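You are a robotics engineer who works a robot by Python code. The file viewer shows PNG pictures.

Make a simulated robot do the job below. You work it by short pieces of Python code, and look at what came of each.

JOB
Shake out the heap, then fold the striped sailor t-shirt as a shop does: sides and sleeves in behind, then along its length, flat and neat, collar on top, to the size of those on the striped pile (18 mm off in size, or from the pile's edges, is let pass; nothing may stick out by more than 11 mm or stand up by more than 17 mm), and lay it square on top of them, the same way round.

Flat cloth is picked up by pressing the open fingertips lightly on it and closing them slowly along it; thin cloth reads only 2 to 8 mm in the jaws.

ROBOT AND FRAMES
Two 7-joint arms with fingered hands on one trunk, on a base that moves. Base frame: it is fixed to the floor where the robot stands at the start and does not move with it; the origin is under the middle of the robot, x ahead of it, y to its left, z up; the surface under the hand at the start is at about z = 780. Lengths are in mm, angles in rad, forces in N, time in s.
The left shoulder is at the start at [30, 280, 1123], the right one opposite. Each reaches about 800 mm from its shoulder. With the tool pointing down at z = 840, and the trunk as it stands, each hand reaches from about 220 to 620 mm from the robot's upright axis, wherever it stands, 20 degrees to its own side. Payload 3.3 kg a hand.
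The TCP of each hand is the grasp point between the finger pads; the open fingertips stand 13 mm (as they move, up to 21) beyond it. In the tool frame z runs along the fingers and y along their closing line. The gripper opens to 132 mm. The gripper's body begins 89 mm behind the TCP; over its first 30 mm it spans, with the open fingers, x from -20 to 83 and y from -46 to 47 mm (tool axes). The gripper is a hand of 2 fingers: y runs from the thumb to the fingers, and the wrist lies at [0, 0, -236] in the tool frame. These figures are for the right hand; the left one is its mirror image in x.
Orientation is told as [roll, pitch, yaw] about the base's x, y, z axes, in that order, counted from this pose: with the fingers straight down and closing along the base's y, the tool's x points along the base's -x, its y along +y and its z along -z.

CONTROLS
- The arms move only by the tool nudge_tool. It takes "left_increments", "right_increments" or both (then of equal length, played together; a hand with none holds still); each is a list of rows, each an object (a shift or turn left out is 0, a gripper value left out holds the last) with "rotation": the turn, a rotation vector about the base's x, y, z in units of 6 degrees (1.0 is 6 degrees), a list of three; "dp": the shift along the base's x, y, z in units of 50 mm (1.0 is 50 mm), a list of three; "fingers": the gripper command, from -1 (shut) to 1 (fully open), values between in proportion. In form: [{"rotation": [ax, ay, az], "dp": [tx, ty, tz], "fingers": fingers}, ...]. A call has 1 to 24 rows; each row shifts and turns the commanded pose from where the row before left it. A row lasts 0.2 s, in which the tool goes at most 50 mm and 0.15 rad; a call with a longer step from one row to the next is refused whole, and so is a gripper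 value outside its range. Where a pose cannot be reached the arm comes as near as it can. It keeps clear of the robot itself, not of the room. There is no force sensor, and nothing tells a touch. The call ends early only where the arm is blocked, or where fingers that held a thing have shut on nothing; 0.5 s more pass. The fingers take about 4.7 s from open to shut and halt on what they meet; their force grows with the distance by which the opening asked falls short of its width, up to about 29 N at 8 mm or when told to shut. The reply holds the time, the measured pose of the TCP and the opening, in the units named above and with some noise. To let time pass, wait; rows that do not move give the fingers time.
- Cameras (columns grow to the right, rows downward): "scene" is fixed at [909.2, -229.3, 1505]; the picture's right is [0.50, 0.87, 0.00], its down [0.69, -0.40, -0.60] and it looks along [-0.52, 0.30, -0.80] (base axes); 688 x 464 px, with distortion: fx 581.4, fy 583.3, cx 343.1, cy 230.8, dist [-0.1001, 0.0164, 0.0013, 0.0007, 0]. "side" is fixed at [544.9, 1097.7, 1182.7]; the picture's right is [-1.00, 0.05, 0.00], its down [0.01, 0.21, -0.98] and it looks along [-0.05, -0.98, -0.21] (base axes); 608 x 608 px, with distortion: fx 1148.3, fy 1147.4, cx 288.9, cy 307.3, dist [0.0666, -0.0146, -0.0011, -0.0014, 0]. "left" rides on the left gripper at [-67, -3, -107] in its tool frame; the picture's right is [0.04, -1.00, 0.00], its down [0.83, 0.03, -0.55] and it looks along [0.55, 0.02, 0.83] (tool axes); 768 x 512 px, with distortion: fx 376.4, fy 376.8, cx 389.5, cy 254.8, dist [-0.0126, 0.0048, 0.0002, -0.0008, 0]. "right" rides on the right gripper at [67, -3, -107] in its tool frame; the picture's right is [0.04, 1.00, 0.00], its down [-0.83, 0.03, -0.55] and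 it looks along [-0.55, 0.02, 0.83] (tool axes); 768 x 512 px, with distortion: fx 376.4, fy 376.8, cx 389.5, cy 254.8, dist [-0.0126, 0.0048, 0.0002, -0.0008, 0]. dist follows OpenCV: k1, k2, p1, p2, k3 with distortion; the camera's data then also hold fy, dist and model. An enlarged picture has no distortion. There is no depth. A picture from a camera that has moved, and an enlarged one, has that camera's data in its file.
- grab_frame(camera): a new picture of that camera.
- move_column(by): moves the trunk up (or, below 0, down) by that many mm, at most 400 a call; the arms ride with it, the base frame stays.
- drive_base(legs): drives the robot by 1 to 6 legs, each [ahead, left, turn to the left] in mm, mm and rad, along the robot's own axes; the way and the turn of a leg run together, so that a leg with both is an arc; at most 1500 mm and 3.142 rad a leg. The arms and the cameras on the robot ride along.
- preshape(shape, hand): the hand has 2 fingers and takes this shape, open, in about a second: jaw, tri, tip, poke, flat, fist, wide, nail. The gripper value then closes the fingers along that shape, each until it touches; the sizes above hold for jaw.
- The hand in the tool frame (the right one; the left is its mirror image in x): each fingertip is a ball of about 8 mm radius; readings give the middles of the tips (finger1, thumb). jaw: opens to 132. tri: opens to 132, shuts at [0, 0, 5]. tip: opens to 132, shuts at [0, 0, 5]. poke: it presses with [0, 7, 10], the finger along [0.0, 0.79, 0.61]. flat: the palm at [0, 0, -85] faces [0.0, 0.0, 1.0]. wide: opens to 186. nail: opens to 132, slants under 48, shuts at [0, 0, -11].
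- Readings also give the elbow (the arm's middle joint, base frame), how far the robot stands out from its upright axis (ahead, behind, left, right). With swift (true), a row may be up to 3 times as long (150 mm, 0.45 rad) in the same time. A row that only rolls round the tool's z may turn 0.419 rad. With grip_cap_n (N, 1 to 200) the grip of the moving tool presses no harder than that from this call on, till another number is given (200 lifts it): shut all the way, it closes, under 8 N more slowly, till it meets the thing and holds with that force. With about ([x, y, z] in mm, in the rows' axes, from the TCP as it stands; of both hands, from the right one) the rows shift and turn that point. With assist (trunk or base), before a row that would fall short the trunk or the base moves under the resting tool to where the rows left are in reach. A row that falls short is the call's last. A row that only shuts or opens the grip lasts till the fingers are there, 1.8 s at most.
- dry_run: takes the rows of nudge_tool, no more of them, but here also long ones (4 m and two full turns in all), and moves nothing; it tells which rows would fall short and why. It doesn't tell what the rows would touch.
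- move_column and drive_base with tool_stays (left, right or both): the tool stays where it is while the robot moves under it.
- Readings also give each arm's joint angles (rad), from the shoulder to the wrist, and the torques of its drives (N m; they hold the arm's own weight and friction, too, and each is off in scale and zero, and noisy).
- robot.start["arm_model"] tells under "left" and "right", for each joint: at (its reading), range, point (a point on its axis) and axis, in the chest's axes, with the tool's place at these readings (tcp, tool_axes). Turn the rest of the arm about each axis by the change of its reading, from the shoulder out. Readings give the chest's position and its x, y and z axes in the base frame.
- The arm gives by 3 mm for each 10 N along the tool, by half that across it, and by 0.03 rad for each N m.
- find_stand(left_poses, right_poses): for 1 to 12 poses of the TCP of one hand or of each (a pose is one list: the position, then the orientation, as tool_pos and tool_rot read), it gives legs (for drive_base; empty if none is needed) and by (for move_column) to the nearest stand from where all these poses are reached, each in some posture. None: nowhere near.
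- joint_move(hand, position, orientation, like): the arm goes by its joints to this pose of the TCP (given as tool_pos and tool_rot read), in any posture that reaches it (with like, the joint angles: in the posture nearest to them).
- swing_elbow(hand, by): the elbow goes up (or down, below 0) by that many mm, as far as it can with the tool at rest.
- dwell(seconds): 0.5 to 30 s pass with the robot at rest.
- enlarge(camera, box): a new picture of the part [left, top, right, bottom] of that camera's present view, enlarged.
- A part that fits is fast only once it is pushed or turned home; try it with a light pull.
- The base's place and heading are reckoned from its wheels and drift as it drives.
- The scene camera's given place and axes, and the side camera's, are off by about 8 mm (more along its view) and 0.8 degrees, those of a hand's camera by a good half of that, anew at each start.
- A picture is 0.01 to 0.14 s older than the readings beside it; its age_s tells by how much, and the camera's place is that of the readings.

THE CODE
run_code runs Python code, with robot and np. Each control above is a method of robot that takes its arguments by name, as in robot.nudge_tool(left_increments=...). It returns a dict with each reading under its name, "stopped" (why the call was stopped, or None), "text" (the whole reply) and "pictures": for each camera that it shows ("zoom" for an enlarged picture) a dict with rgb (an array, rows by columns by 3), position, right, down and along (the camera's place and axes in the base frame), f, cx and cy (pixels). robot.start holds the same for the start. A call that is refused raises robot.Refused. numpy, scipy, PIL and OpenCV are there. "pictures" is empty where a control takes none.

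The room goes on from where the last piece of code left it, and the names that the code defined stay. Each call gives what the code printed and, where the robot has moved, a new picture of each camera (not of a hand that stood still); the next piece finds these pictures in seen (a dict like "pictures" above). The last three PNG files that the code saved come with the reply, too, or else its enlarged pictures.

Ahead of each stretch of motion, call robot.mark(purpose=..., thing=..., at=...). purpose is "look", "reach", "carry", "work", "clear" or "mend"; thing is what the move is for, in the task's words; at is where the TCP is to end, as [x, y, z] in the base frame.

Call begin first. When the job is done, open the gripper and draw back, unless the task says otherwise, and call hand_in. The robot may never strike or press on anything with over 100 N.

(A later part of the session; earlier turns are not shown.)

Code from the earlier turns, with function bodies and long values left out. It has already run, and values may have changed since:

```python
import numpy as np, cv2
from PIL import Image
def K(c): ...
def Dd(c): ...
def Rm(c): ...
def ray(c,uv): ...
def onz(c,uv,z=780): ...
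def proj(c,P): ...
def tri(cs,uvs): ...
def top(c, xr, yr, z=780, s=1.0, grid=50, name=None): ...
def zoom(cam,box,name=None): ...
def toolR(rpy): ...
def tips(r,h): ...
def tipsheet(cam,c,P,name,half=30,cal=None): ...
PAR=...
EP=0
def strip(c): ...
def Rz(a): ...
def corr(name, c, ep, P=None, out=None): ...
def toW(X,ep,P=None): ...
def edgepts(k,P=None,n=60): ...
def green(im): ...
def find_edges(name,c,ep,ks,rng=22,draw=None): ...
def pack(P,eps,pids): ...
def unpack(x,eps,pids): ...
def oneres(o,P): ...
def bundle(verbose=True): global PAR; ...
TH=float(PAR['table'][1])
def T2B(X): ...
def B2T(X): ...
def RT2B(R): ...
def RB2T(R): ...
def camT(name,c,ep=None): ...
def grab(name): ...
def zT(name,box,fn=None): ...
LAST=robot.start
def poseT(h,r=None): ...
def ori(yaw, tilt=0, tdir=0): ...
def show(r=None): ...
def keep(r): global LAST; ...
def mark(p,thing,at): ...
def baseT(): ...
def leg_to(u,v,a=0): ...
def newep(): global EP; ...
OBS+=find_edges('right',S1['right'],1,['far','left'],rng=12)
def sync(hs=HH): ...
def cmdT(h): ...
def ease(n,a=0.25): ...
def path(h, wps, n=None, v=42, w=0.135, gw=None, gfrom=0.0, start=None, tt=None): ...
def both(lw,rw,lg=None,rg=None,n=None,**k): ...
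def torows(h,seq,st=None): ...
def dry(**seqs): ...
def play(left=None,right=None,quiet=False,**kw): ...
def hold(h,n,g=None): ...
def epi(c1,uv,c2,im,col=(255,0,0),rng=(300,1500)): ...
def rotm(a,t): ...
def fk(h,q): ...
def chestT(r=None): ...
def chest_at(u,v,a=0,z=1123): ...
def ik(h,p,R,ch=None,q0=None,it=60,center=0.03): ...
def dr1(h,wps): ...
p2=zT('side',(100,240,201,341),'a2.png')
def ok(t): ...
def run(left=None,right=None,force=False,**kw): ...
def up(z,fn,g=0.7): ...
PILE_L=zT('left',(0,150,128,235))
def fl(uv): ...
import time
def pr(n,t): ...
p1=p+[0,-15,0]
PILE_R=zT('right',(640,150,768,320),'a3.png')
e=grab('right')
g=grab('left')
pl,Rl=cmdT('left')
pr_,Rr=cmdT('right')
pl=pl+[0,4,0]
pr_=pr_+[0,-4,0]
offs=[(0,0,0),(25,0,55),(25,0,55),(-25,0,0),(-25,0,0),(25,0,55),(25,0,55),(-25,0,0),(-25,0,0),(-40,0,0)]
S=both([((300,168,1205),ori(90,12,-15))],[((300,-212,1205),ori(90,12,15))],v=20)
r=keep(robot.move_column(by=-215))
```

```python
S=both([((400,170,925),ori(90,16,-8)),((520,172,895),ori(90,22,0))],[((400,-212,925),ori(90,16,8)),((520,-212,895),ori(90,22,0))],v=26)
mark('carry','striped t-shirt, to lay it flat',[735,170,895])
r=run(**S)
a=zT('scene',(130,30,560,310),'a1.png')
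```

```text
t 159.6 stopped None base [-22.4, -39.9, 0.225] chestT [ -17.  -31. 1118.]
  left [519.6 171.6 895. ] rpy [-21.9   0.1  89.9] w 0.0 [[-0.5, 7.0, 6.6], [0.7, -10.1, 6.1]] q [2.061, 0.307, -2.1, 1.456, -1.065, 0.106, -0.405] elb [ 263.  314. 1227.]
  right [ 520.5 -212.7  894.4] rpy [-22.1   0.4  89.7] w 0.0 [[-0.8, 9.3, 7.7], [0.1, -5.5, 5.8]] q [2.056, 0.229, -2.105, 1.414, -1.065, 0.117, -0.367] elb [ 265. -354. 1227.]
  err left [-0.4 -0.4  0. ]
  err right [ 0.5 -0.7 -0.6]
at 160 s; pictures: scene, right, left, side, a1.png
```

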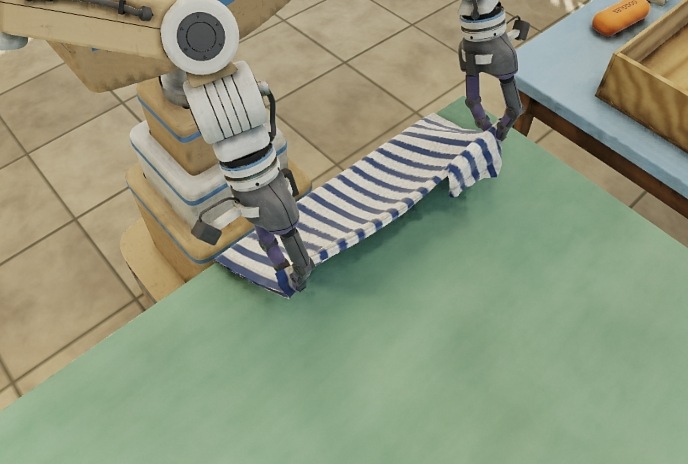

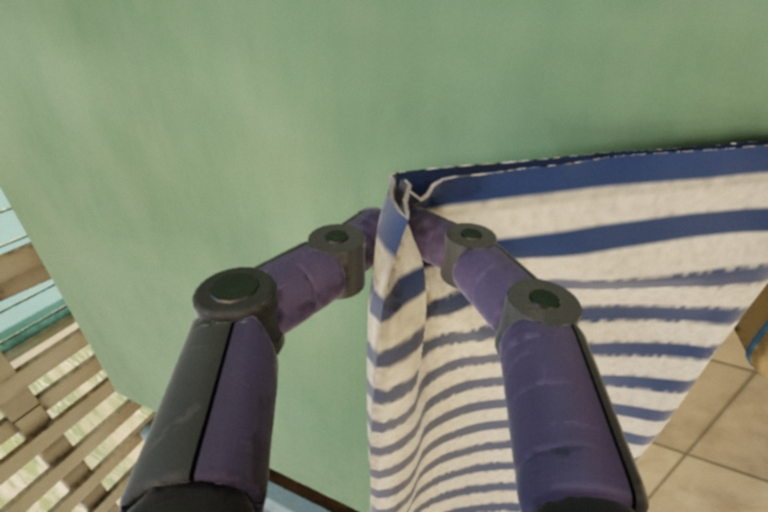

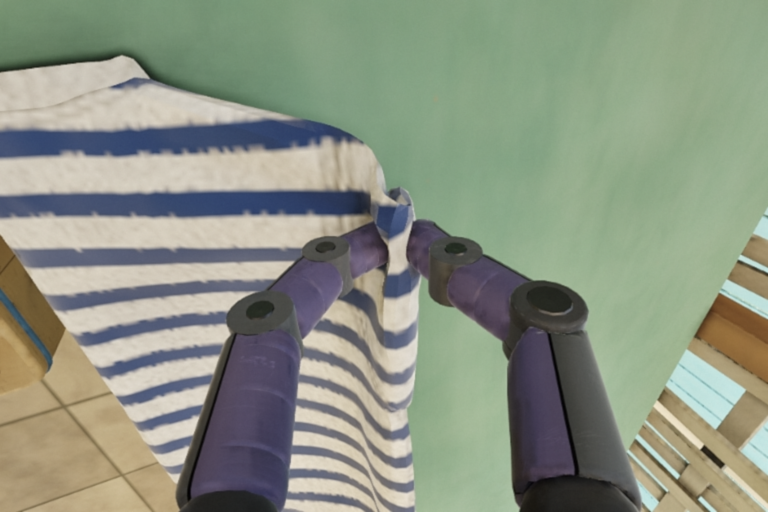

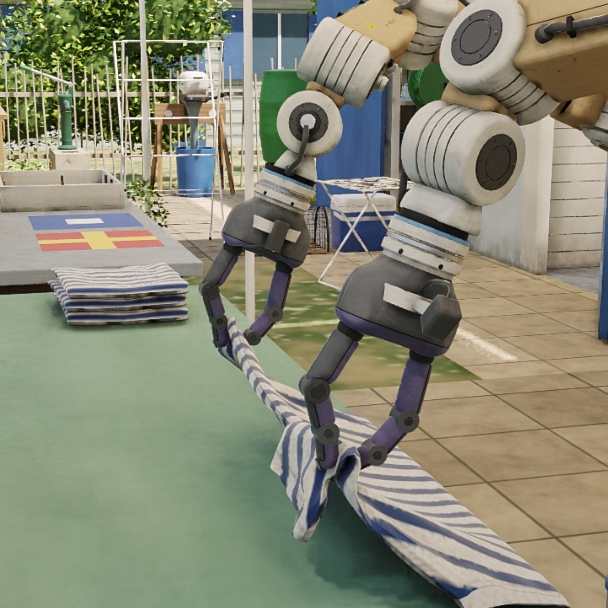

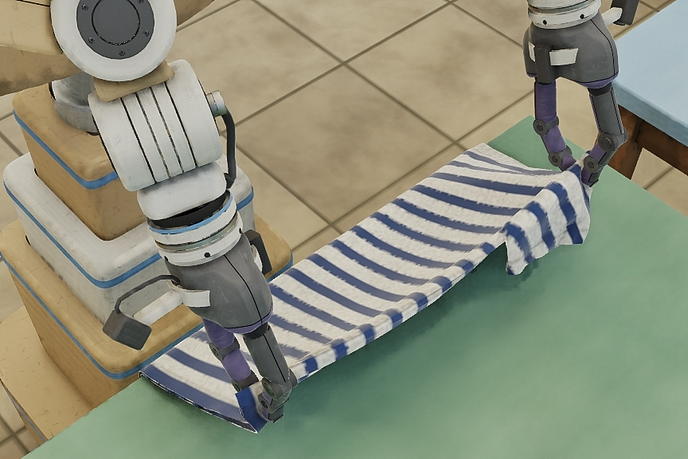

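```python
S=both([((555,172,868),ori(90,27,0))],[((555,-212,868),ori(90,27,0))],v=20)
r=run(**S,quiet=True)
r=keep(robot.drive_base(legs=[leg_to(160,-31)])); newep(); sync(); show()
S3=dict(seen) if False else None
```

```text
t 167.4 stopped None base [164.0, 6.4, 0.218] chestT [ 178.  -30. 1118.]
  left [751.  168.1 867.2] rpy [-26.7  -0.1  89.5] w 0.0 [[-0.5, 7.0, 6.6], [0.7, -10.1, 6.1]] q [1.97, 0.278, -2.135, 1.36, -0.963, 0.0, -0.452] elb [ 471.  304. 1202.]
  right [ 749.2 -216.   866.8] rpy [-27.    0.2  89.2] w 0.0 [[-0.8, 9.3, 7.7], [0.1, -5.5, 5.8]] q [1.965, 0.201, -2.143, 1.314, -0.963, 0.014, -0.412] elb [ 467. -348. 1201.]
at 167 s; pictures: scene, right, left, side
```

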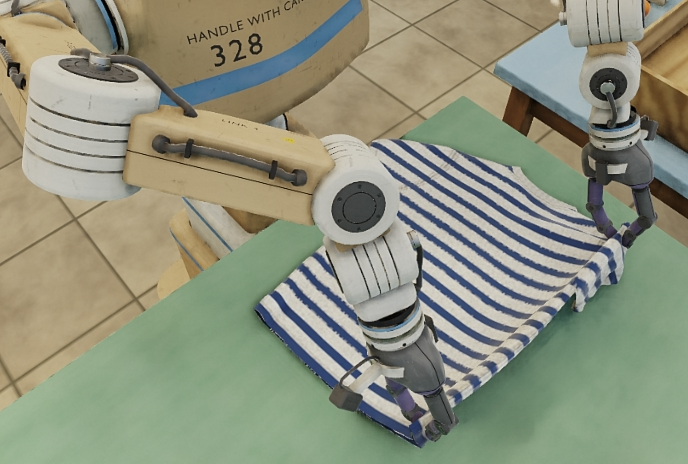

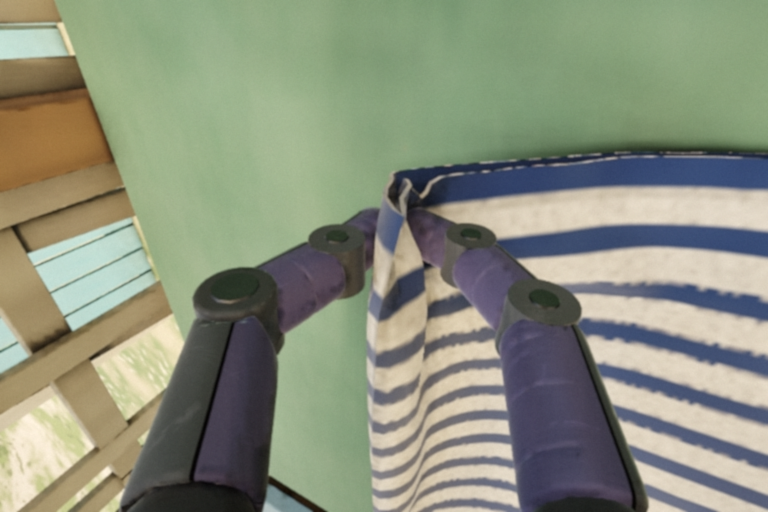

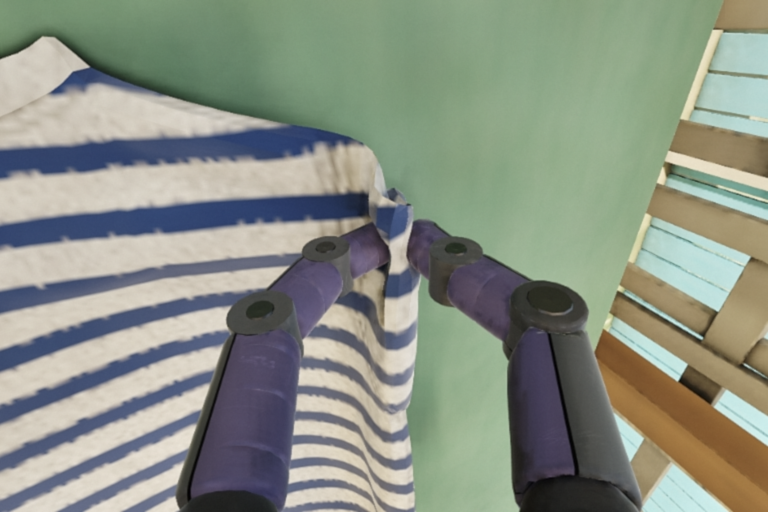

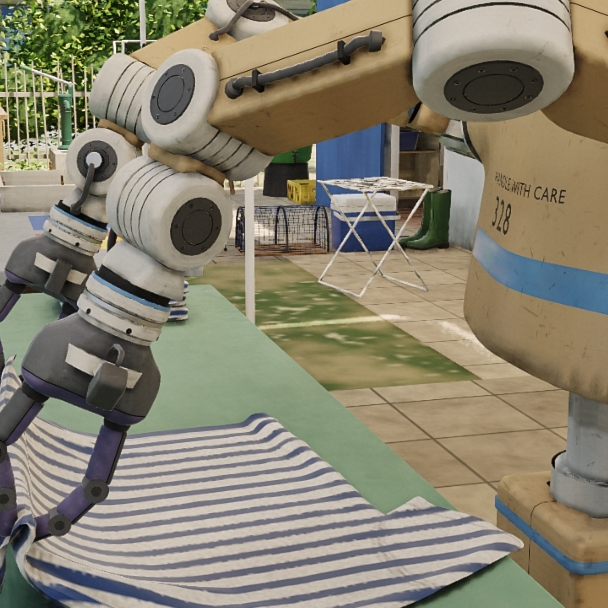

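```python
S3=dict(seen)
ims=[]
for n,ks in dict(left=['far','near'],right=['far','left']).items():
    im=S3[n]['rgb'].copy(); o=find_edges(n,S3[n],EP,ks,rng=10,draw=im); print(n,[(x['k'],len(x['uv'])) for x in o]); OBS+=o; ims.append(im)
bundle(False); print(PAR['ep'])
a=zT('scene',(470,140,640,260),'a2.png'); g=zT('left',(0,0,192,128),'a3.png')
sc3=grab('scene')
top(sc3,(320,860),(-300,300),z=783,s=1.8,grid=50,name='a1.png')
```

```text
left [('far', 16)]
right [('far', 14), ('left', 7)]
{0: array([0., 0., 0.]), 1: array([-7.48726973e-01,  2.20914643e-01, -4.27912032e-04]), 2: array([-1.59225603e+00,  5.91112717e+00, -2.34437391e-03]), 3: array([-2.43578509e+00,  1.16013396e+01, -4.26083579e-03])}
at 172 s; pictures: a2.png, a3.png, a1.png
```

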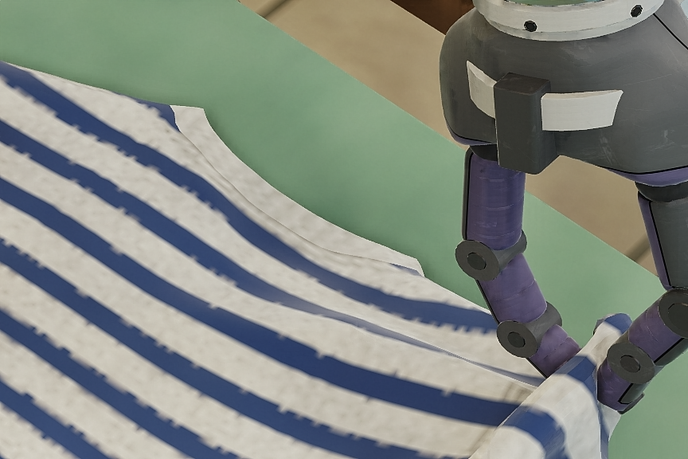

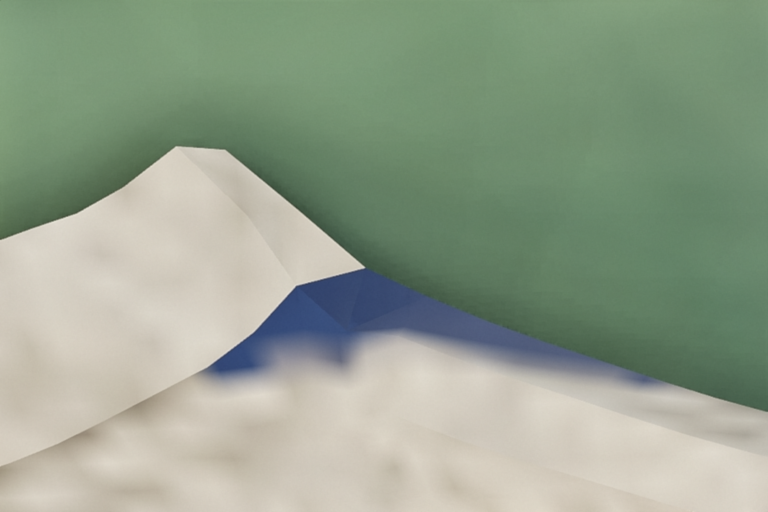

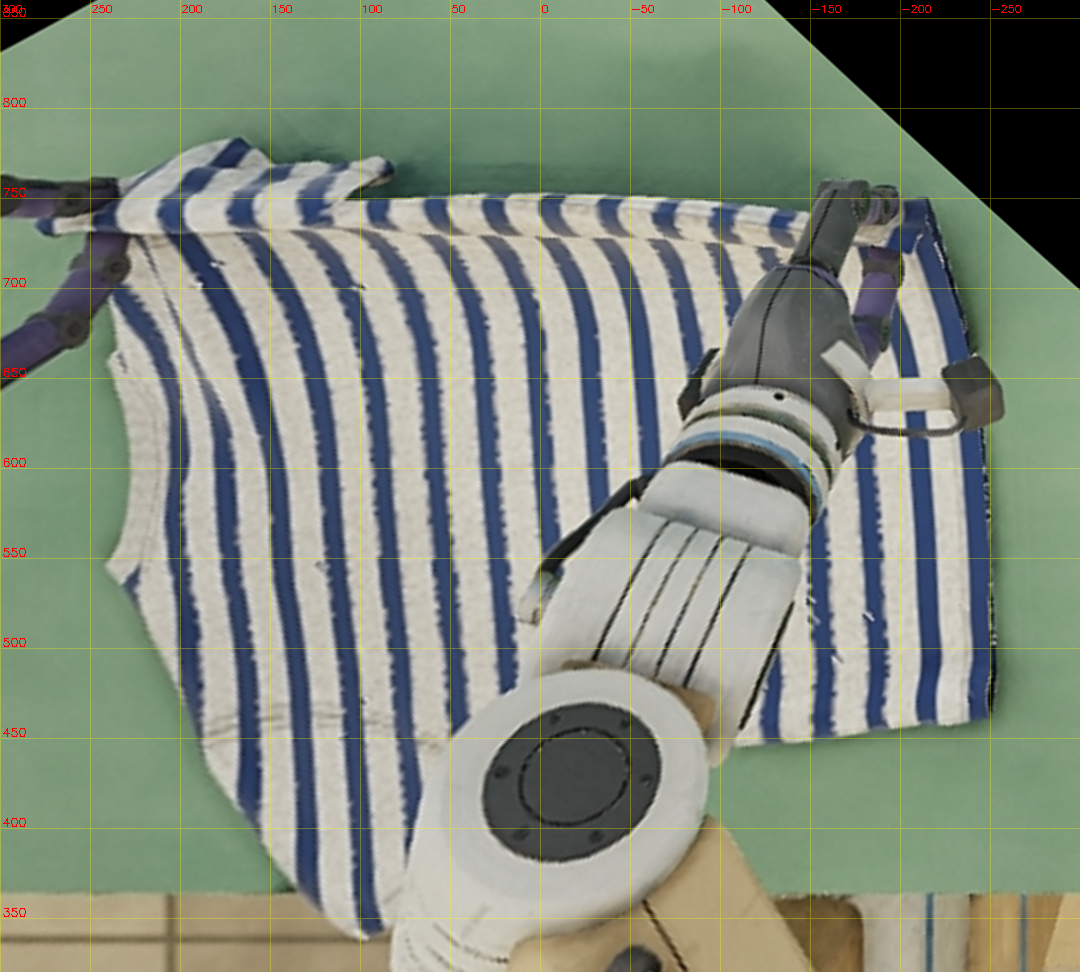

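```python
OBS.append(dict(t='pt',id='c3',cam='scene',c=strip(a['raw']),ep=3,uv=np.array([417,259.]),s=1.0))
OBS.append(dict(t='pt',id='c3',cam='left',c=strip(g['raw']),ep=3,uv=np.array([177,147.]),s=1.0))
bundle(False); print(PAR['ep'][3],PAR['pts']['c3']@Rz(TH),PAR['table']); show()
PL=camT('left',PILE_L['raw'],1); PRr=camT('right',PILE_R['raw'],1); p1T=camT('side',p1['raw'] if isinstance(p1,dict) else zoom('side',(42,240,143,341)),1) if False else None
p2T=camT('side',p2['raw'],1)
def fl2(uv): return (767-uv[0],511-uv[1])
# near-side corners of the top shirt: side picture and right-hand picture
pr('fold/near top',tri([p2T,PRr],[(531,262),(493,318)]))
pr('collar/near top',tri([p2T,PRr],[(378,135),(703,427)]))
pr('fold/near bottom',tri([p2T,PRr],[(531,478),(445,268)]))
print(onz(PL,[fl2((288,302)),fl2((290,105)),fl2((422,67)),fl2((752,24))],853).round(0))
top(PRr,(420,680),(-1080,-740),z=855,s=2.5,grid=20,name='a1.png'); top(PL,(420,680),(-1080,-740),z=855,s=2.5,grid=20,name='a2.png')
```

```text
[-4.15364103e+00  8.43010159e+00 -1.50769239e-03] [659.92651482 244.36689024 778.21677088] [ 7.78636741e+02  2.24459656e-01  3.61234586e+02  3.10877193e+02
  1.07012701e+03 -1.06985806e+03]
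t 167.4 stopped None base [164.0, 6.4, 0.218] chestT [ 177.  -21. 1118.]
  left [749.7 176.  867.2] rpy [-26.7  -0.1  89.5] w 0.0 [[-0.5, 7.0, 6.6], [0.7, -10.1, 6.1]] q [1.97, 0.278, -2.135, 1.36, -0.963, 0.0, -0.452] elb [ 470.  312. 1202.]
  right [ 747.5 -208.1  866.8] rpy [-27.    0.2  89.2] w 0.0 [[-0.8, 9.3, 7.7], [0.1, -5.5, 5.8]] q [1.965, 0.201, -2.143, 1.314, -0.963, 0.014, -0.412] elb [ 466. -339. 1201.]
fold/near top [ 455.3 -799.1  835.2] [1.3 1.3]
collar/near top [  459.  -1016.7   831.3] [1. 1.]
fold/near bottom [ 458.3 -798.1  778.2] [3.4 3.4]
[[ 633. -780.  853.]
 [ 643. -961.  853.]
 [ 598. -984.  853.]
 [ 497. -985.  853.]]
at 172 s; pictures: a1.png, a2.png
```

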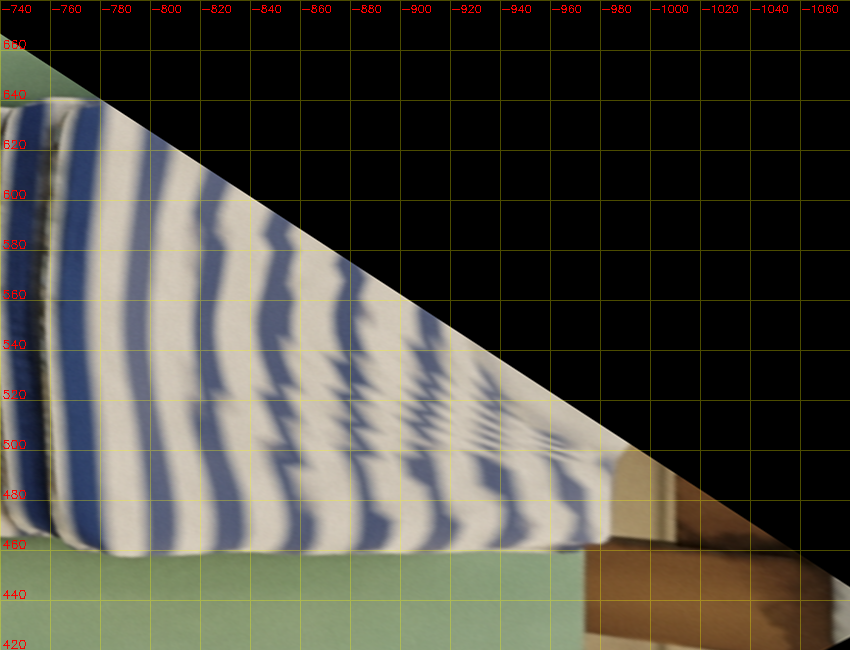

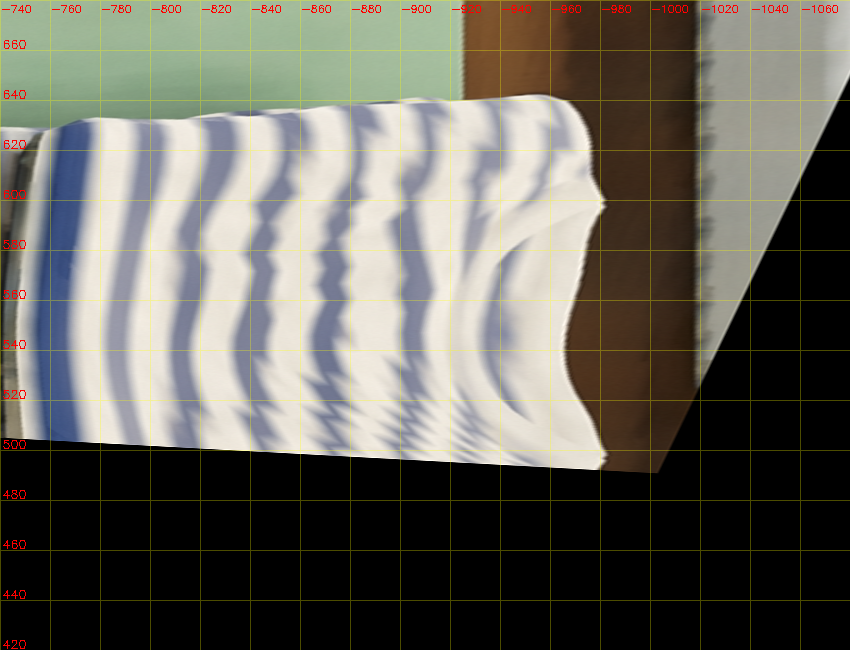

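```python
TP=np.vstack([tips(LAST,'left'),tips(LAST,'right')])
zsS=tipsheet('scene',corr('scene',S3['scene'],EP,out=EP),TP,'a1.png',cal=lambda z:corr('scene',z,EP,out=EP))
```

```text
0 [692.2 330.7 858.2] pred in tile [150.7 150.6] origin 191 82
1 [707.1 332.7 866.3] pred in tile [150.2 150.9] origin 191 80
2 [774.5 -44.3 855.7] pred in tile [150.3 150.1] origin 195 82
3 [786.7 -42.5 864.1] pred in tile [150.3 150.7] origin 197 89
at 176 s; pictures: a1.png
```

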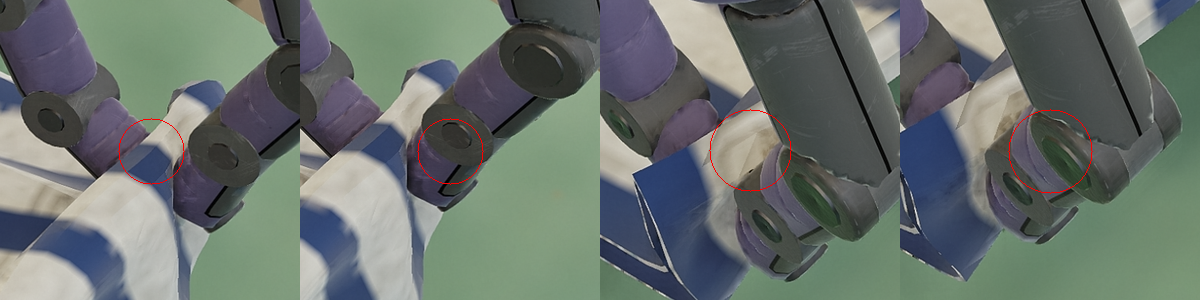

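```python
for i,uv in ((1,(138,175)),(3,(122,205))): OBS.append(dict(t='tip',cam='scene',c=strip(zsS[i]),ep=EP,X=TP[i],uv=np.array(uv)+zsS[i]['o'],s=1.2))
bundle(True); print(PAR['pts']['c3']@Rz(TH)); show()
sc3=grab('scene')
top(sc3,(320,860),(-300,300),z=784,s=1.8,grid=50,name='a1.png')
```

```text
scene [ 2.5 -3.9  8.6] [-1.03 -0.34 -0.86]
side [-1.9 -1.3  9.5] [-0.11  0.02 -0.2 ]
left [-2.3 -2.3 -7. ] [ 0.03 -0.04 -0.12]
right [0.3 1.5 0.5] [ 0.05 -0.16  0.1 ]
table [ 7.7784190e+02  2.2410000e-01  3.6094630e+02  3.1144770e+02
  1.0753516e+03 -1.0792259e+03] {0: array([0., 0., 0.]), 1: array([-0.2827,  0.1689, -0.0003]), 2: array([ 2.609e-01, -2.045e+00,  1.300e-03]), 3: array([ 8.0440e-01, -4.2589e+00,  2.9000e-03])}
[('tip', 'scene', '', 0.7), ('tip', 'scene', '', 1.4), ('tip', 'scene', '', 1.1), ('tip', 'scene', '', 0.6), ('tip', 'side', '', 0.4), ('tip', 'side', '', 0.8), ('tip', 'side', '', 1.0), ('tip', 'side', '', 0.2), ('pt', 'left', 'h0', 0.5), ('pt', 'right', 'h0', 1.4), ('pt', 'side', 'h0', 1.0), ('pt', 'left', 'h1', 1.4), ('pt', 'right', 'h1', 0.5), ('pt', 'side', 'h1', 1.3), ('edge', 'scene', 'near', 0.7), ('edge', 'scene', 'left', 0.9), ('edge', 'side', 'near', 1.1), ('edge', 'side', 'right', 0.5), ('edge', 'left', 'near', 0.7), ('edge', 'right', 'far', 1.3), ('edge', 'right', 'left', 0.7), ('edge', 'right', 'right', 0.8), ('tip', 'left', '', 1.8), ('tip', 'left', '', 0.7), ('tip', 'right', '', 0.2), ('tip', 'right', '', 0.8), ('edge', 'left', 'left', 0.5), ('edge', 'left', 'near', 0.7), ('edge', 'left', 'left', 0.6), ('edge', 'right', 'far', 2.6), ('edge', 'right', 'left', 1.3), ('tip', 'scene', '', 0.4), ('tip', 'scene', '', 0.8), ('tip', 'scene', '', 0.8), ('tip', 'scene', '', 0.2), ('edge', 'left', 'far', 0.7), ('edge', 'right', 'far', 1.0), ('edge',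 'right', 'left', 2.0), ('pt', 'scene', 'c3', 0.5), ('pt', 'left', 'c3', 0.4), ('tip', 'scene', '', 1.0), ('tip', 'scene', '', 1.0)]
[662.49154307 234.32455783 788.64383326]
t 167.4 stopped None base [164.0, 6.4, 0.218] chestT [ 179.  -34. 1118.]
  left [751.  165.9 867.2] rpy [-26.7  -0.1  89.7] w 0.0 [[-0.5, 7.0, 6.6], [0.7, -10.1, 6.1]] q [1.97, 0.278, -2.135, 1.36, -0.963, 0.0, -0.452] elb [ 470.  301. 1202.]
  right [ 750.5 -218.2  866.8] rpy [-27.    0.2  89.4] w 0.0 [[-0.8, 9.3, 7.7], [0.1, -5.5, 5.8]] q [1.965, 0.201, -2.143, 1.314, -0.963, 0.014, -0.412] elb [ 469. -351. 1201.]
at 180 s; pictures: a1.png
```

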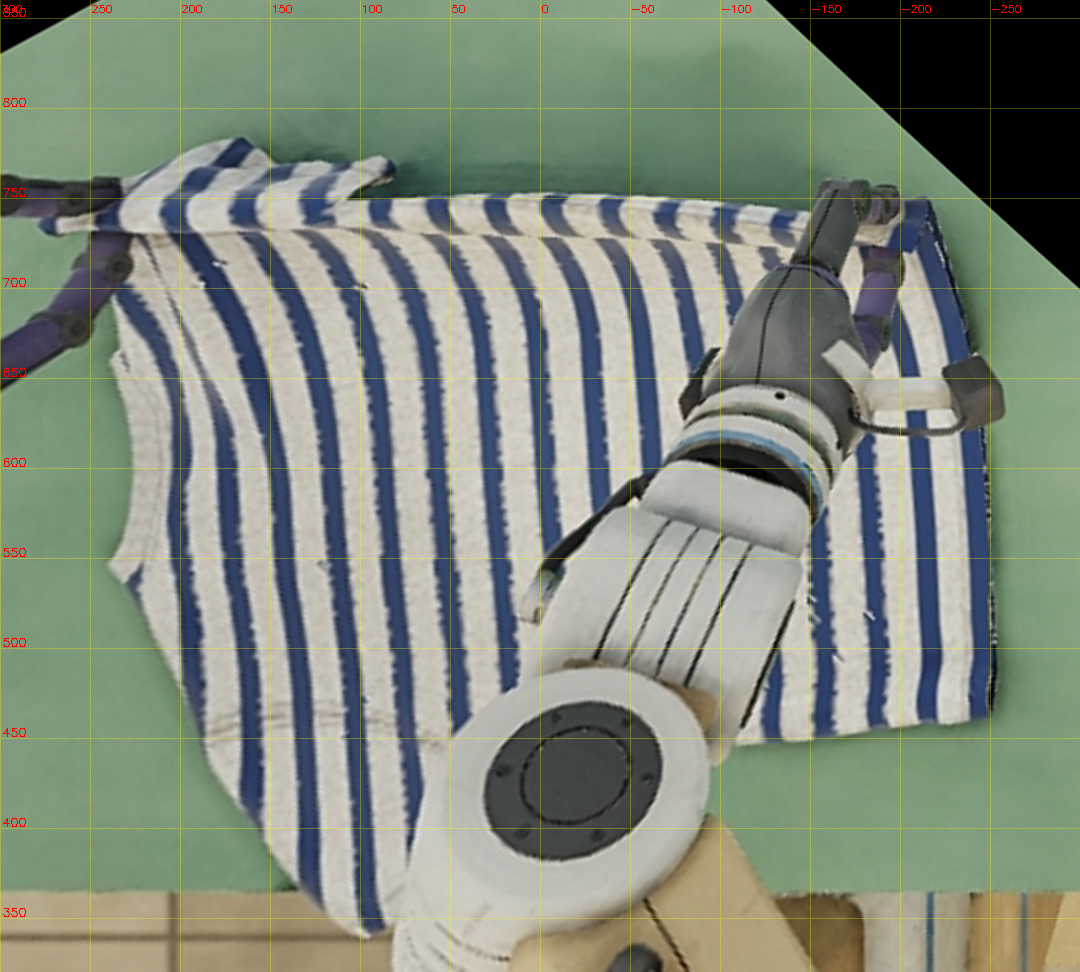

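```python
Rf=ori(96,36,6); Rm_=ori(93,32,3)
S=dict(left=path('left',[((718,162,868),Rm_),((670,157,850),Rf),((634,153,816),Rf)],n=14,tt=[0,.33,.66,1]),
       right=path('right',[((763,-218,836),Rm_),((730,-222,838),Rf),((692,-227,816),Rf)],n=14,tt=[0,.33,.66,1]))
mark('work','fold the far side and sleeve in',[634,153,816])
r=run(**S)
sc3=grab('scene'); top(sc3,(320,860),(-300,300),z=786,s=1.8,grid=50,name='a1.png')
```

```text
t 183.3 stopped None base [163.7, 6.3, 0.218] chestT [ 178.  -34. 1118.]
  left [633.2 152.6 816.6] rpy [-35.9  -0.3  95.9] w 0.0 [[-0.8, 6.7, 6.6], [0.7, -10.1, 6.1]] q [1.916, 0.26, -2.154, 2.026, -1.168, -0.564, 0.279] elb [ 475.  296. 1186.]
  right [ 690.9 -227.5  816.7] rpy [-36.1  -0.   96.2] w 0.0 [[-0.8, 9.3, 7.7], [0.1, -5.5, 5.8]] q [1.869, 0.431, -2.138, 1.817, -0.848, -0.487, -0.38] elb [ 461. -416. 1170.]
  err left [-0.8 -0.4  0.6]
  err right [-1.1 -0.5  0.7]
at 183 s; pictures: scene, right, left, side, a1.png
```

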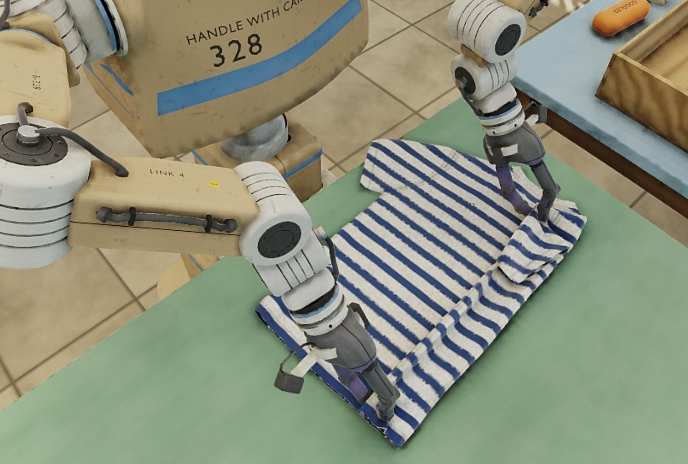

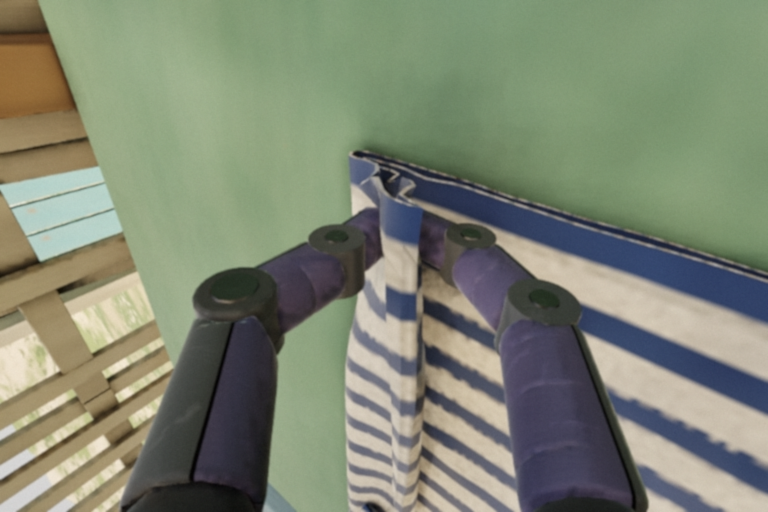

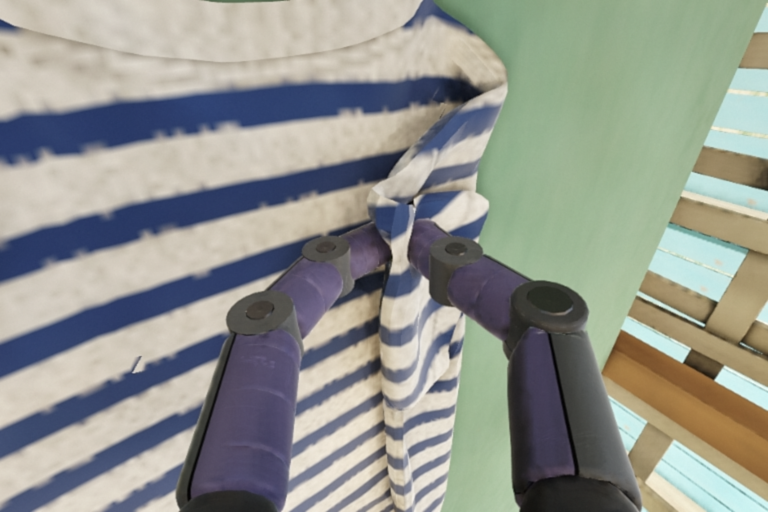

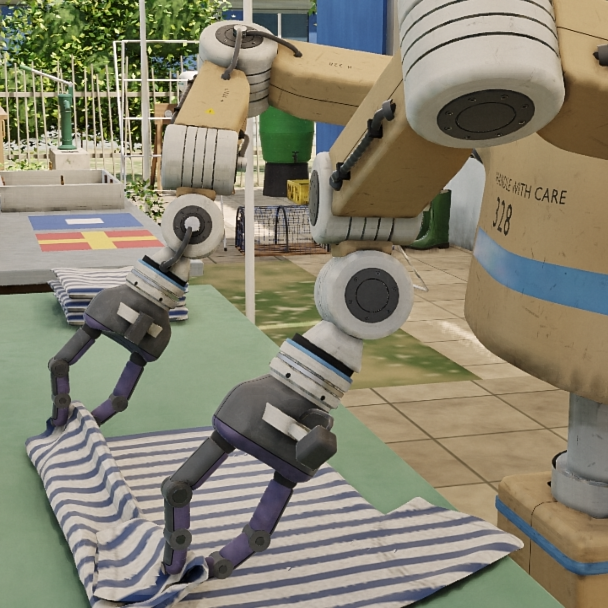

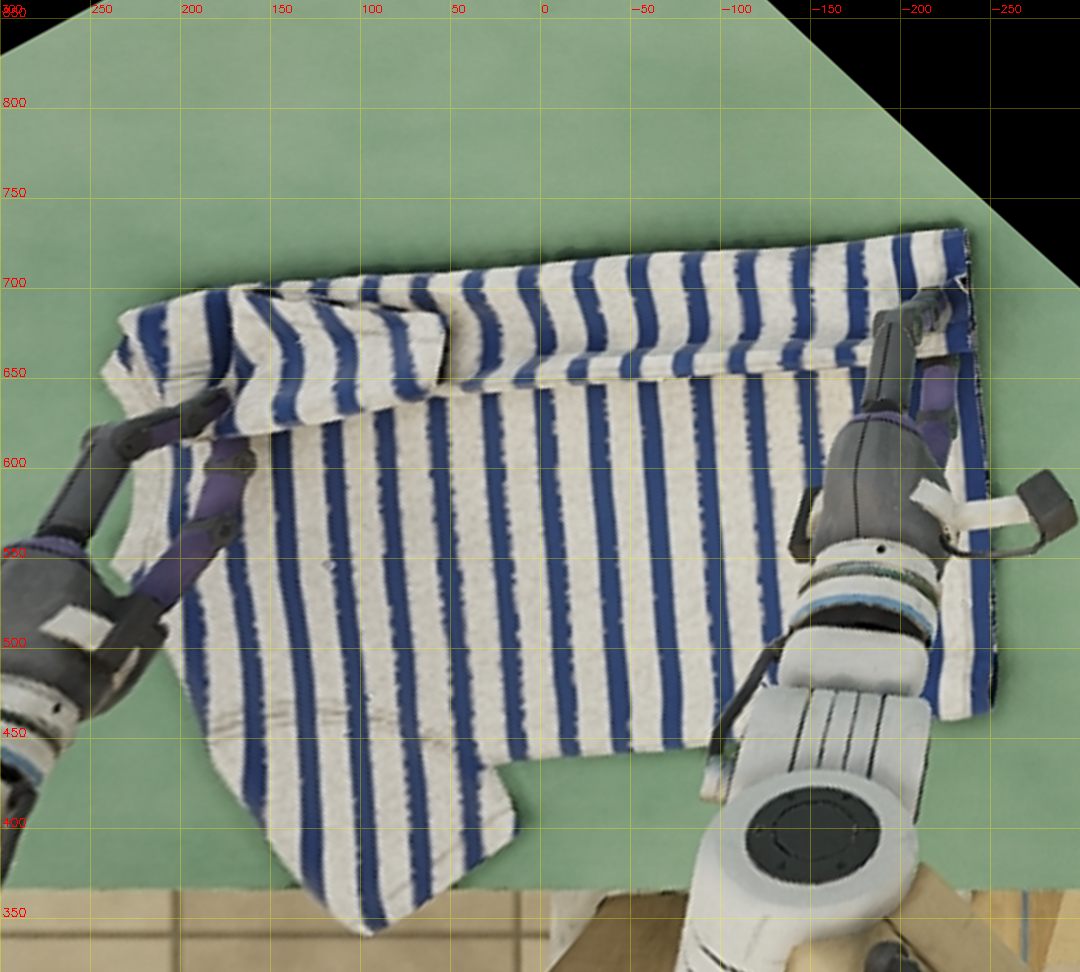

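```python
mark('clear','far side of the t-shirt',[560,150,930])
r=play(left=hold('left',1,26),right=hold('right',1,26),quiet=True)
pl,_=cmdT('left');pr_,_=cmdT('right')
S=both([(pl+[-28,-3,10],None),(pl+[-55,-8,55],ori(94,26,4)),((520,130,930),ori(92,14,0))],[(pr_+[-28,-3,10],None),(pr_+[-55,-8,55],ori(94,26,4)),((580,-245,930),ori(95,12,5))],lg=46,rg=46,v=22)
r=run(**S)
sc3=grab('scene'); top(sc3,(320,860),(-300,300),z=786,s=1.8,grid=50,name='a1.png')
```

```text
t 187.4 stopped None base [163.7, 6.3, 0.218] chestT [ 177.  -34. 1119.]
  left [520.  130.1 930.4] rpy [-14.4   0.6  92. ] w 45.1 [[0.5, 30.9, 5.0], [-0.3, -31.6, 4.7]] q [2.309, 0.367, -1.902, 2.241, -1.19, 0.213, 0.321] elb [ 419.  324. 1291.]
  right [ 579.4 -245.7  930.2] rpy [-12.    0.   95.2] w 46.2 [[0.0, 31.0, 5.4], [0.4, -31.1, 6.0]] q [2.234, 0.487, -1.967, 1.96, -1.23, 0.251, -0.22] elb [ 417. -429. 1265.]
  err left [0.  0.1 0.4]
  err right [-0.6 -0.7  0.2]
at 187 s; pictures: scene, right, left, side, a1.png
```

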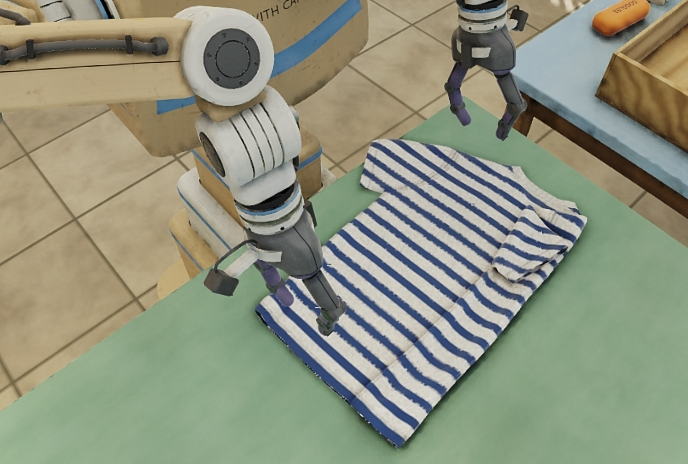

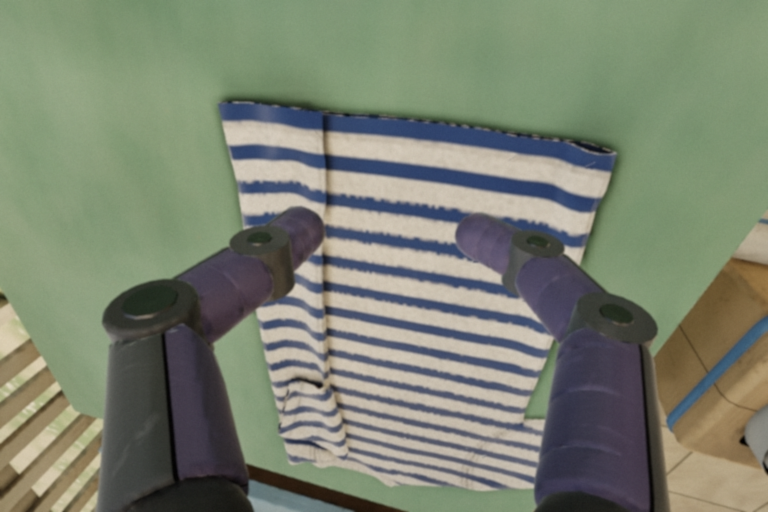

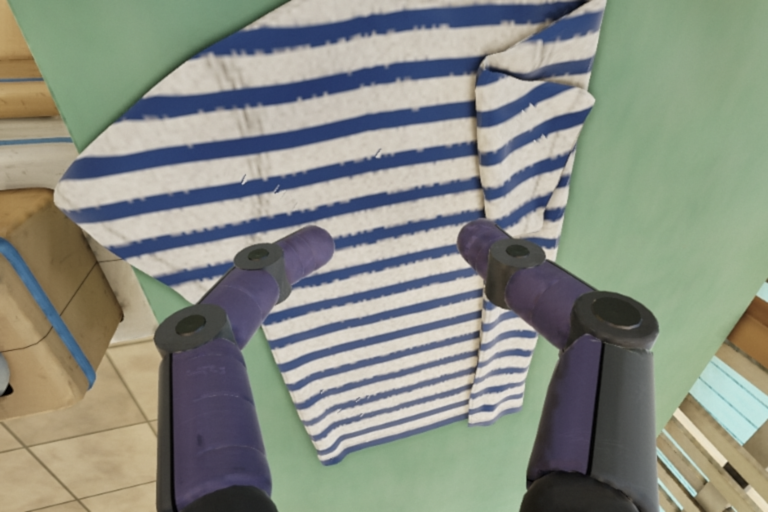

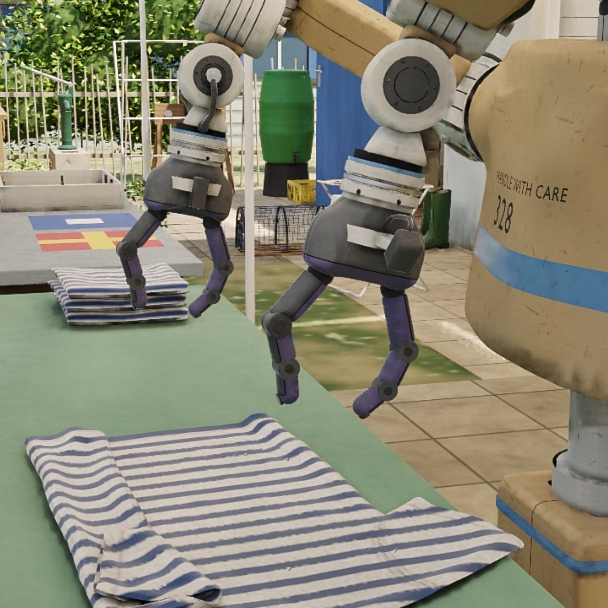

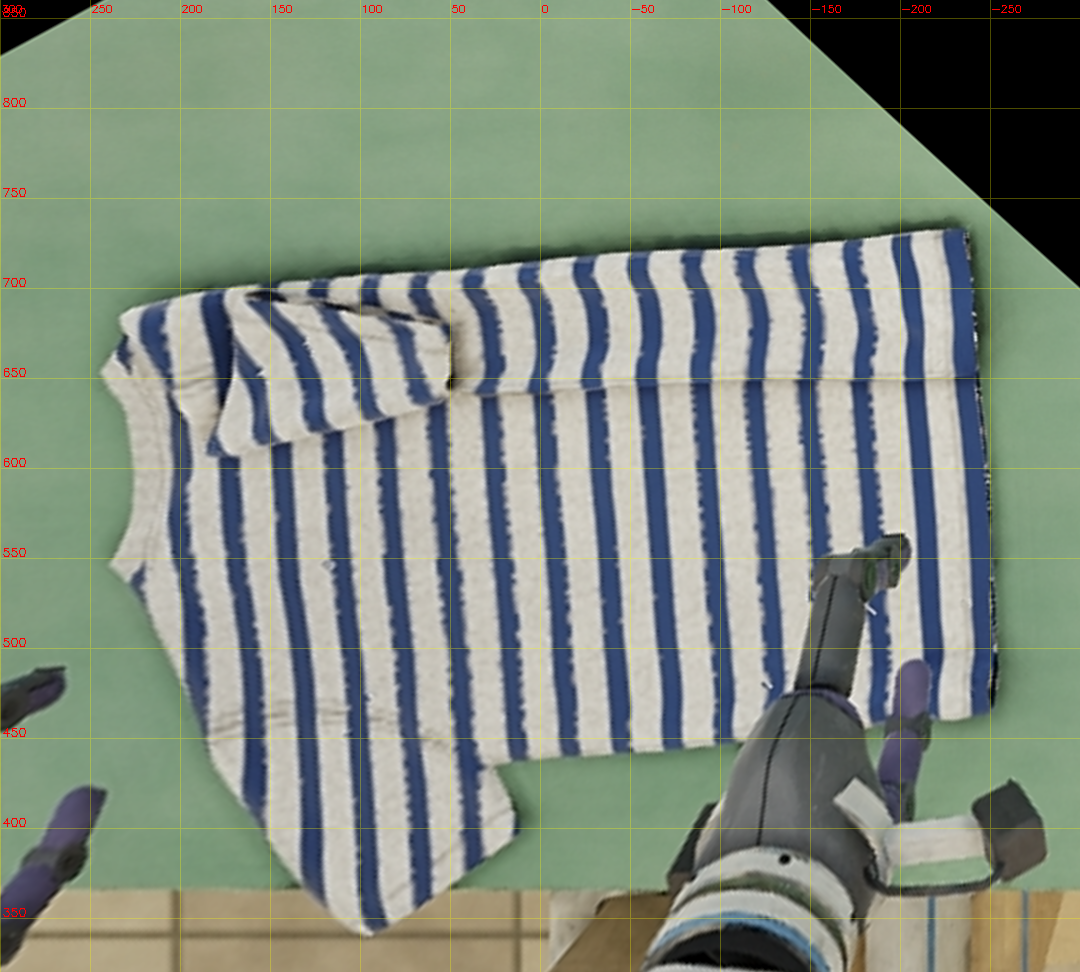

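```python
rT=grab('right'); lT=grab('left')
A=top(rT,(320,780),(-280,280),z=784,s=1.8,grid=50); B=top(lT,(320,780),(-280,280),z=784,s=1.8,grid=50)
Image.fromarray(A).save('a1.png'); Image.fromarray(B).save('a2.png')
zs=zT('side',(400,470,560,608),'a3.png')
```

```text
at 187 s; pictures: a1.png, a2.png, a3.png
```

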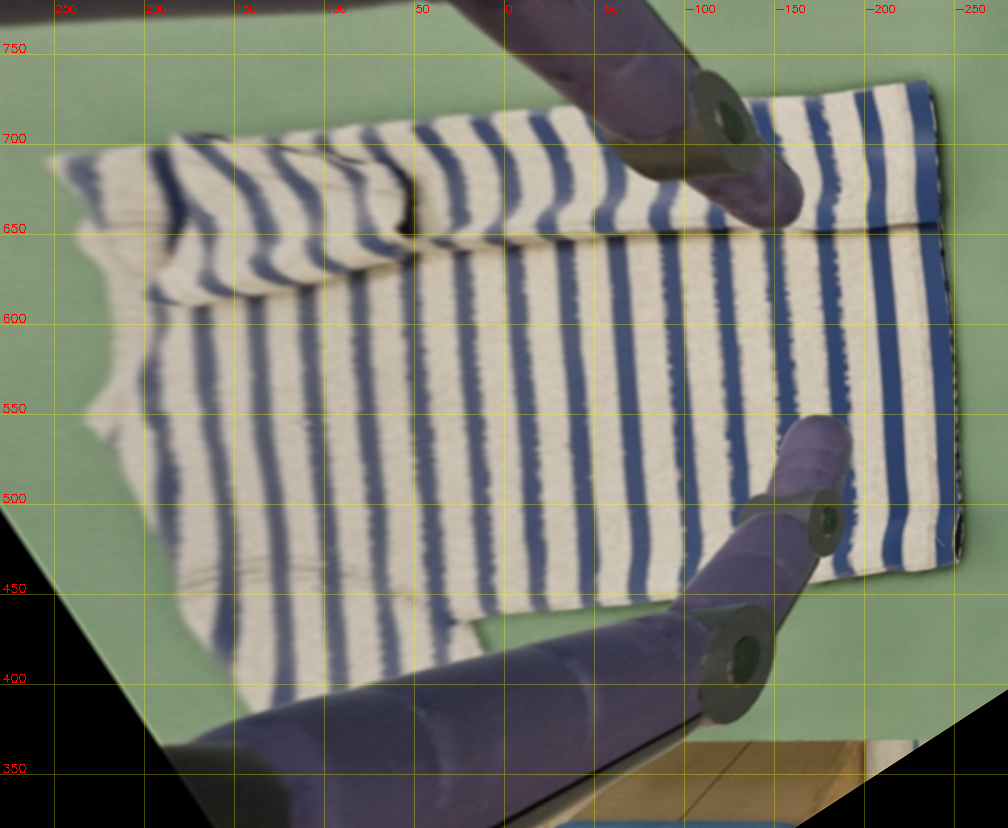

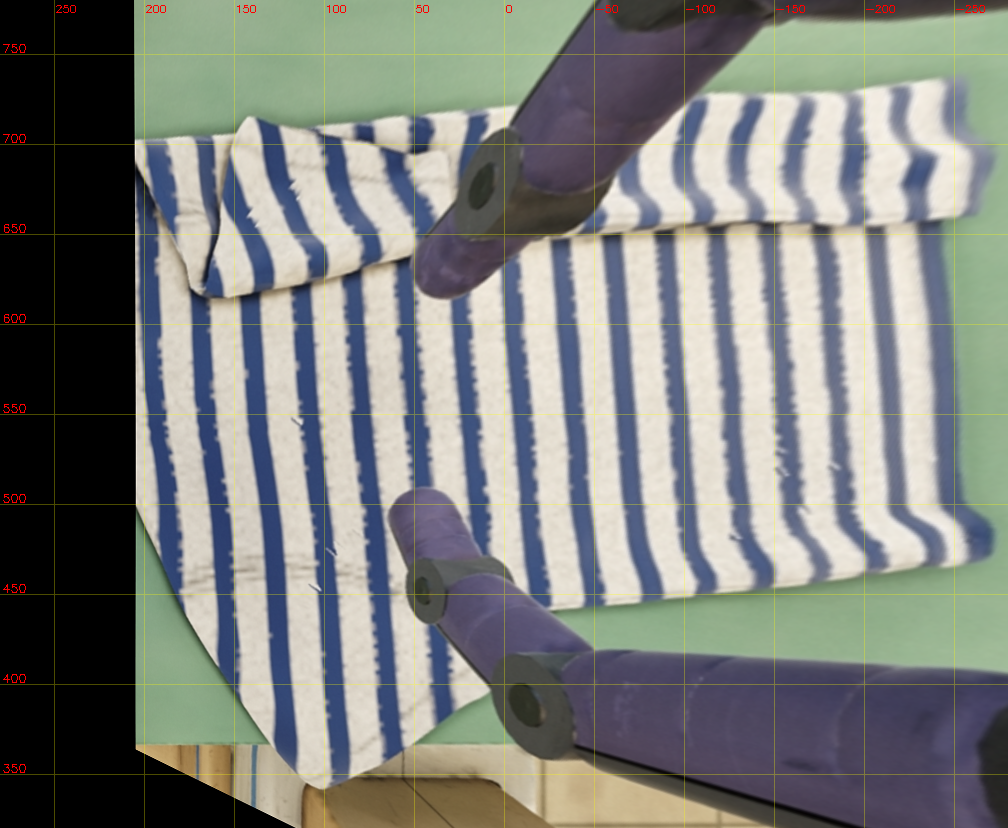

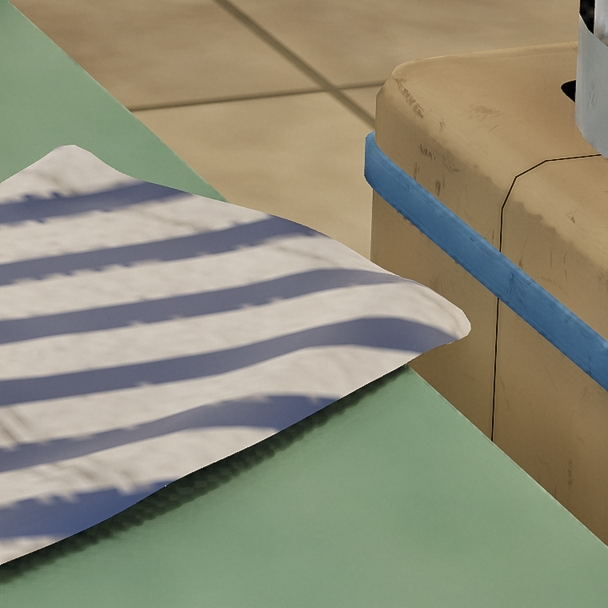

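```python
scR=grab('scene')
for nm,obs in dict(f1=[('right',rT,(221,104)),('scene',scR,(402.5,445.5))],f2=[('right',rT,(617,153)),('scene',scR,(255.5,308))],f3=[('right',rT,(325,113)),('scene',scR,(351,404))],f4=[('left',lT,(594,99)),('scene',scR,(573,243))]).items():
    pr(nm,tri([o[1] for o in obs],[o[2] for o in obs]))
OBS+=find_edges('left',lT['raw'],EP,['near'],rng=8)+find_edges('right',rT['raw'],EP,['near','far'],rng=8)
bundle(False); print(PAR['ep'][3],PAR['table'])
p1T=camT('side',p1 if False else zoom('side',(42,240,143,341)),EP)
for uv,c_,v in [((158,315),p1T,-800),((50,181),p1T,-1015),((531,262),camT('side',p2['raw'],1),-800),((380,135),camT('side',p2['raw'],1),-1015)]:
    d=ray(c_,uv)[0]; print((c_['position']+d*(v-c_['position'][1])/d[1]).round(1))
mark('reach','near sleeve and hem corner of the t-shirt',[365,99,795])
r=keep(robot.drive_base(legs=[leg_to(50,-60)])); newep(); sync(); show()
```

```text
f1 [ 734.2 -231.5  782.4] [2.1 2.1]
f2 [ 470.8 -252.7  795.6] [1.9 1.9]
f3 [ 654.4 -241.9  785.8] [0.4 0.4]
f4 [699.5 151.7 807.7] [5.9 5.9]
[-1.04008016 -0.24355921 -0.00290468] [ 7.78095415e+02  2.22523817e-01  3.61590578e+02  3.12447408e+02
  1.07432973e+03 -1.08027513e+03]
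[ 638.7 -800.   831.3]
[  650.4 -1015.    827.9]
[ 454.2 -800.   835.8]
[  458.2 -1015.    832.6]
t 189.2 stopped None base [67.9, -46.0, 0.223] chestT [  67.  -61. 1119.]
  left [409.6 106.  930.2] rpy [-14.    0.6  92.4] w 45.1 [[0.5, 30.9, 5.0], [-0.3, -31.6, 4.7]] q [2.307, 0.367, -1.904, 2.234, -1.19, 0.218, 0.312] elb [ 307.  299. 1290.]
  right [ 470.8 -269.4  930. ] rpy [-12.    0.   95.7] w 46.2 [[0.0, 31.0, 5.4], [0.4, -31.1, 6.0]] q [2.234, 0.489, -1.967, 1.962, -1.23, 0.251, -0.218] elb [ 310. -455. 1265.]
at 189 s; pictures: scene, right, left, side, 255_zoom.png
```

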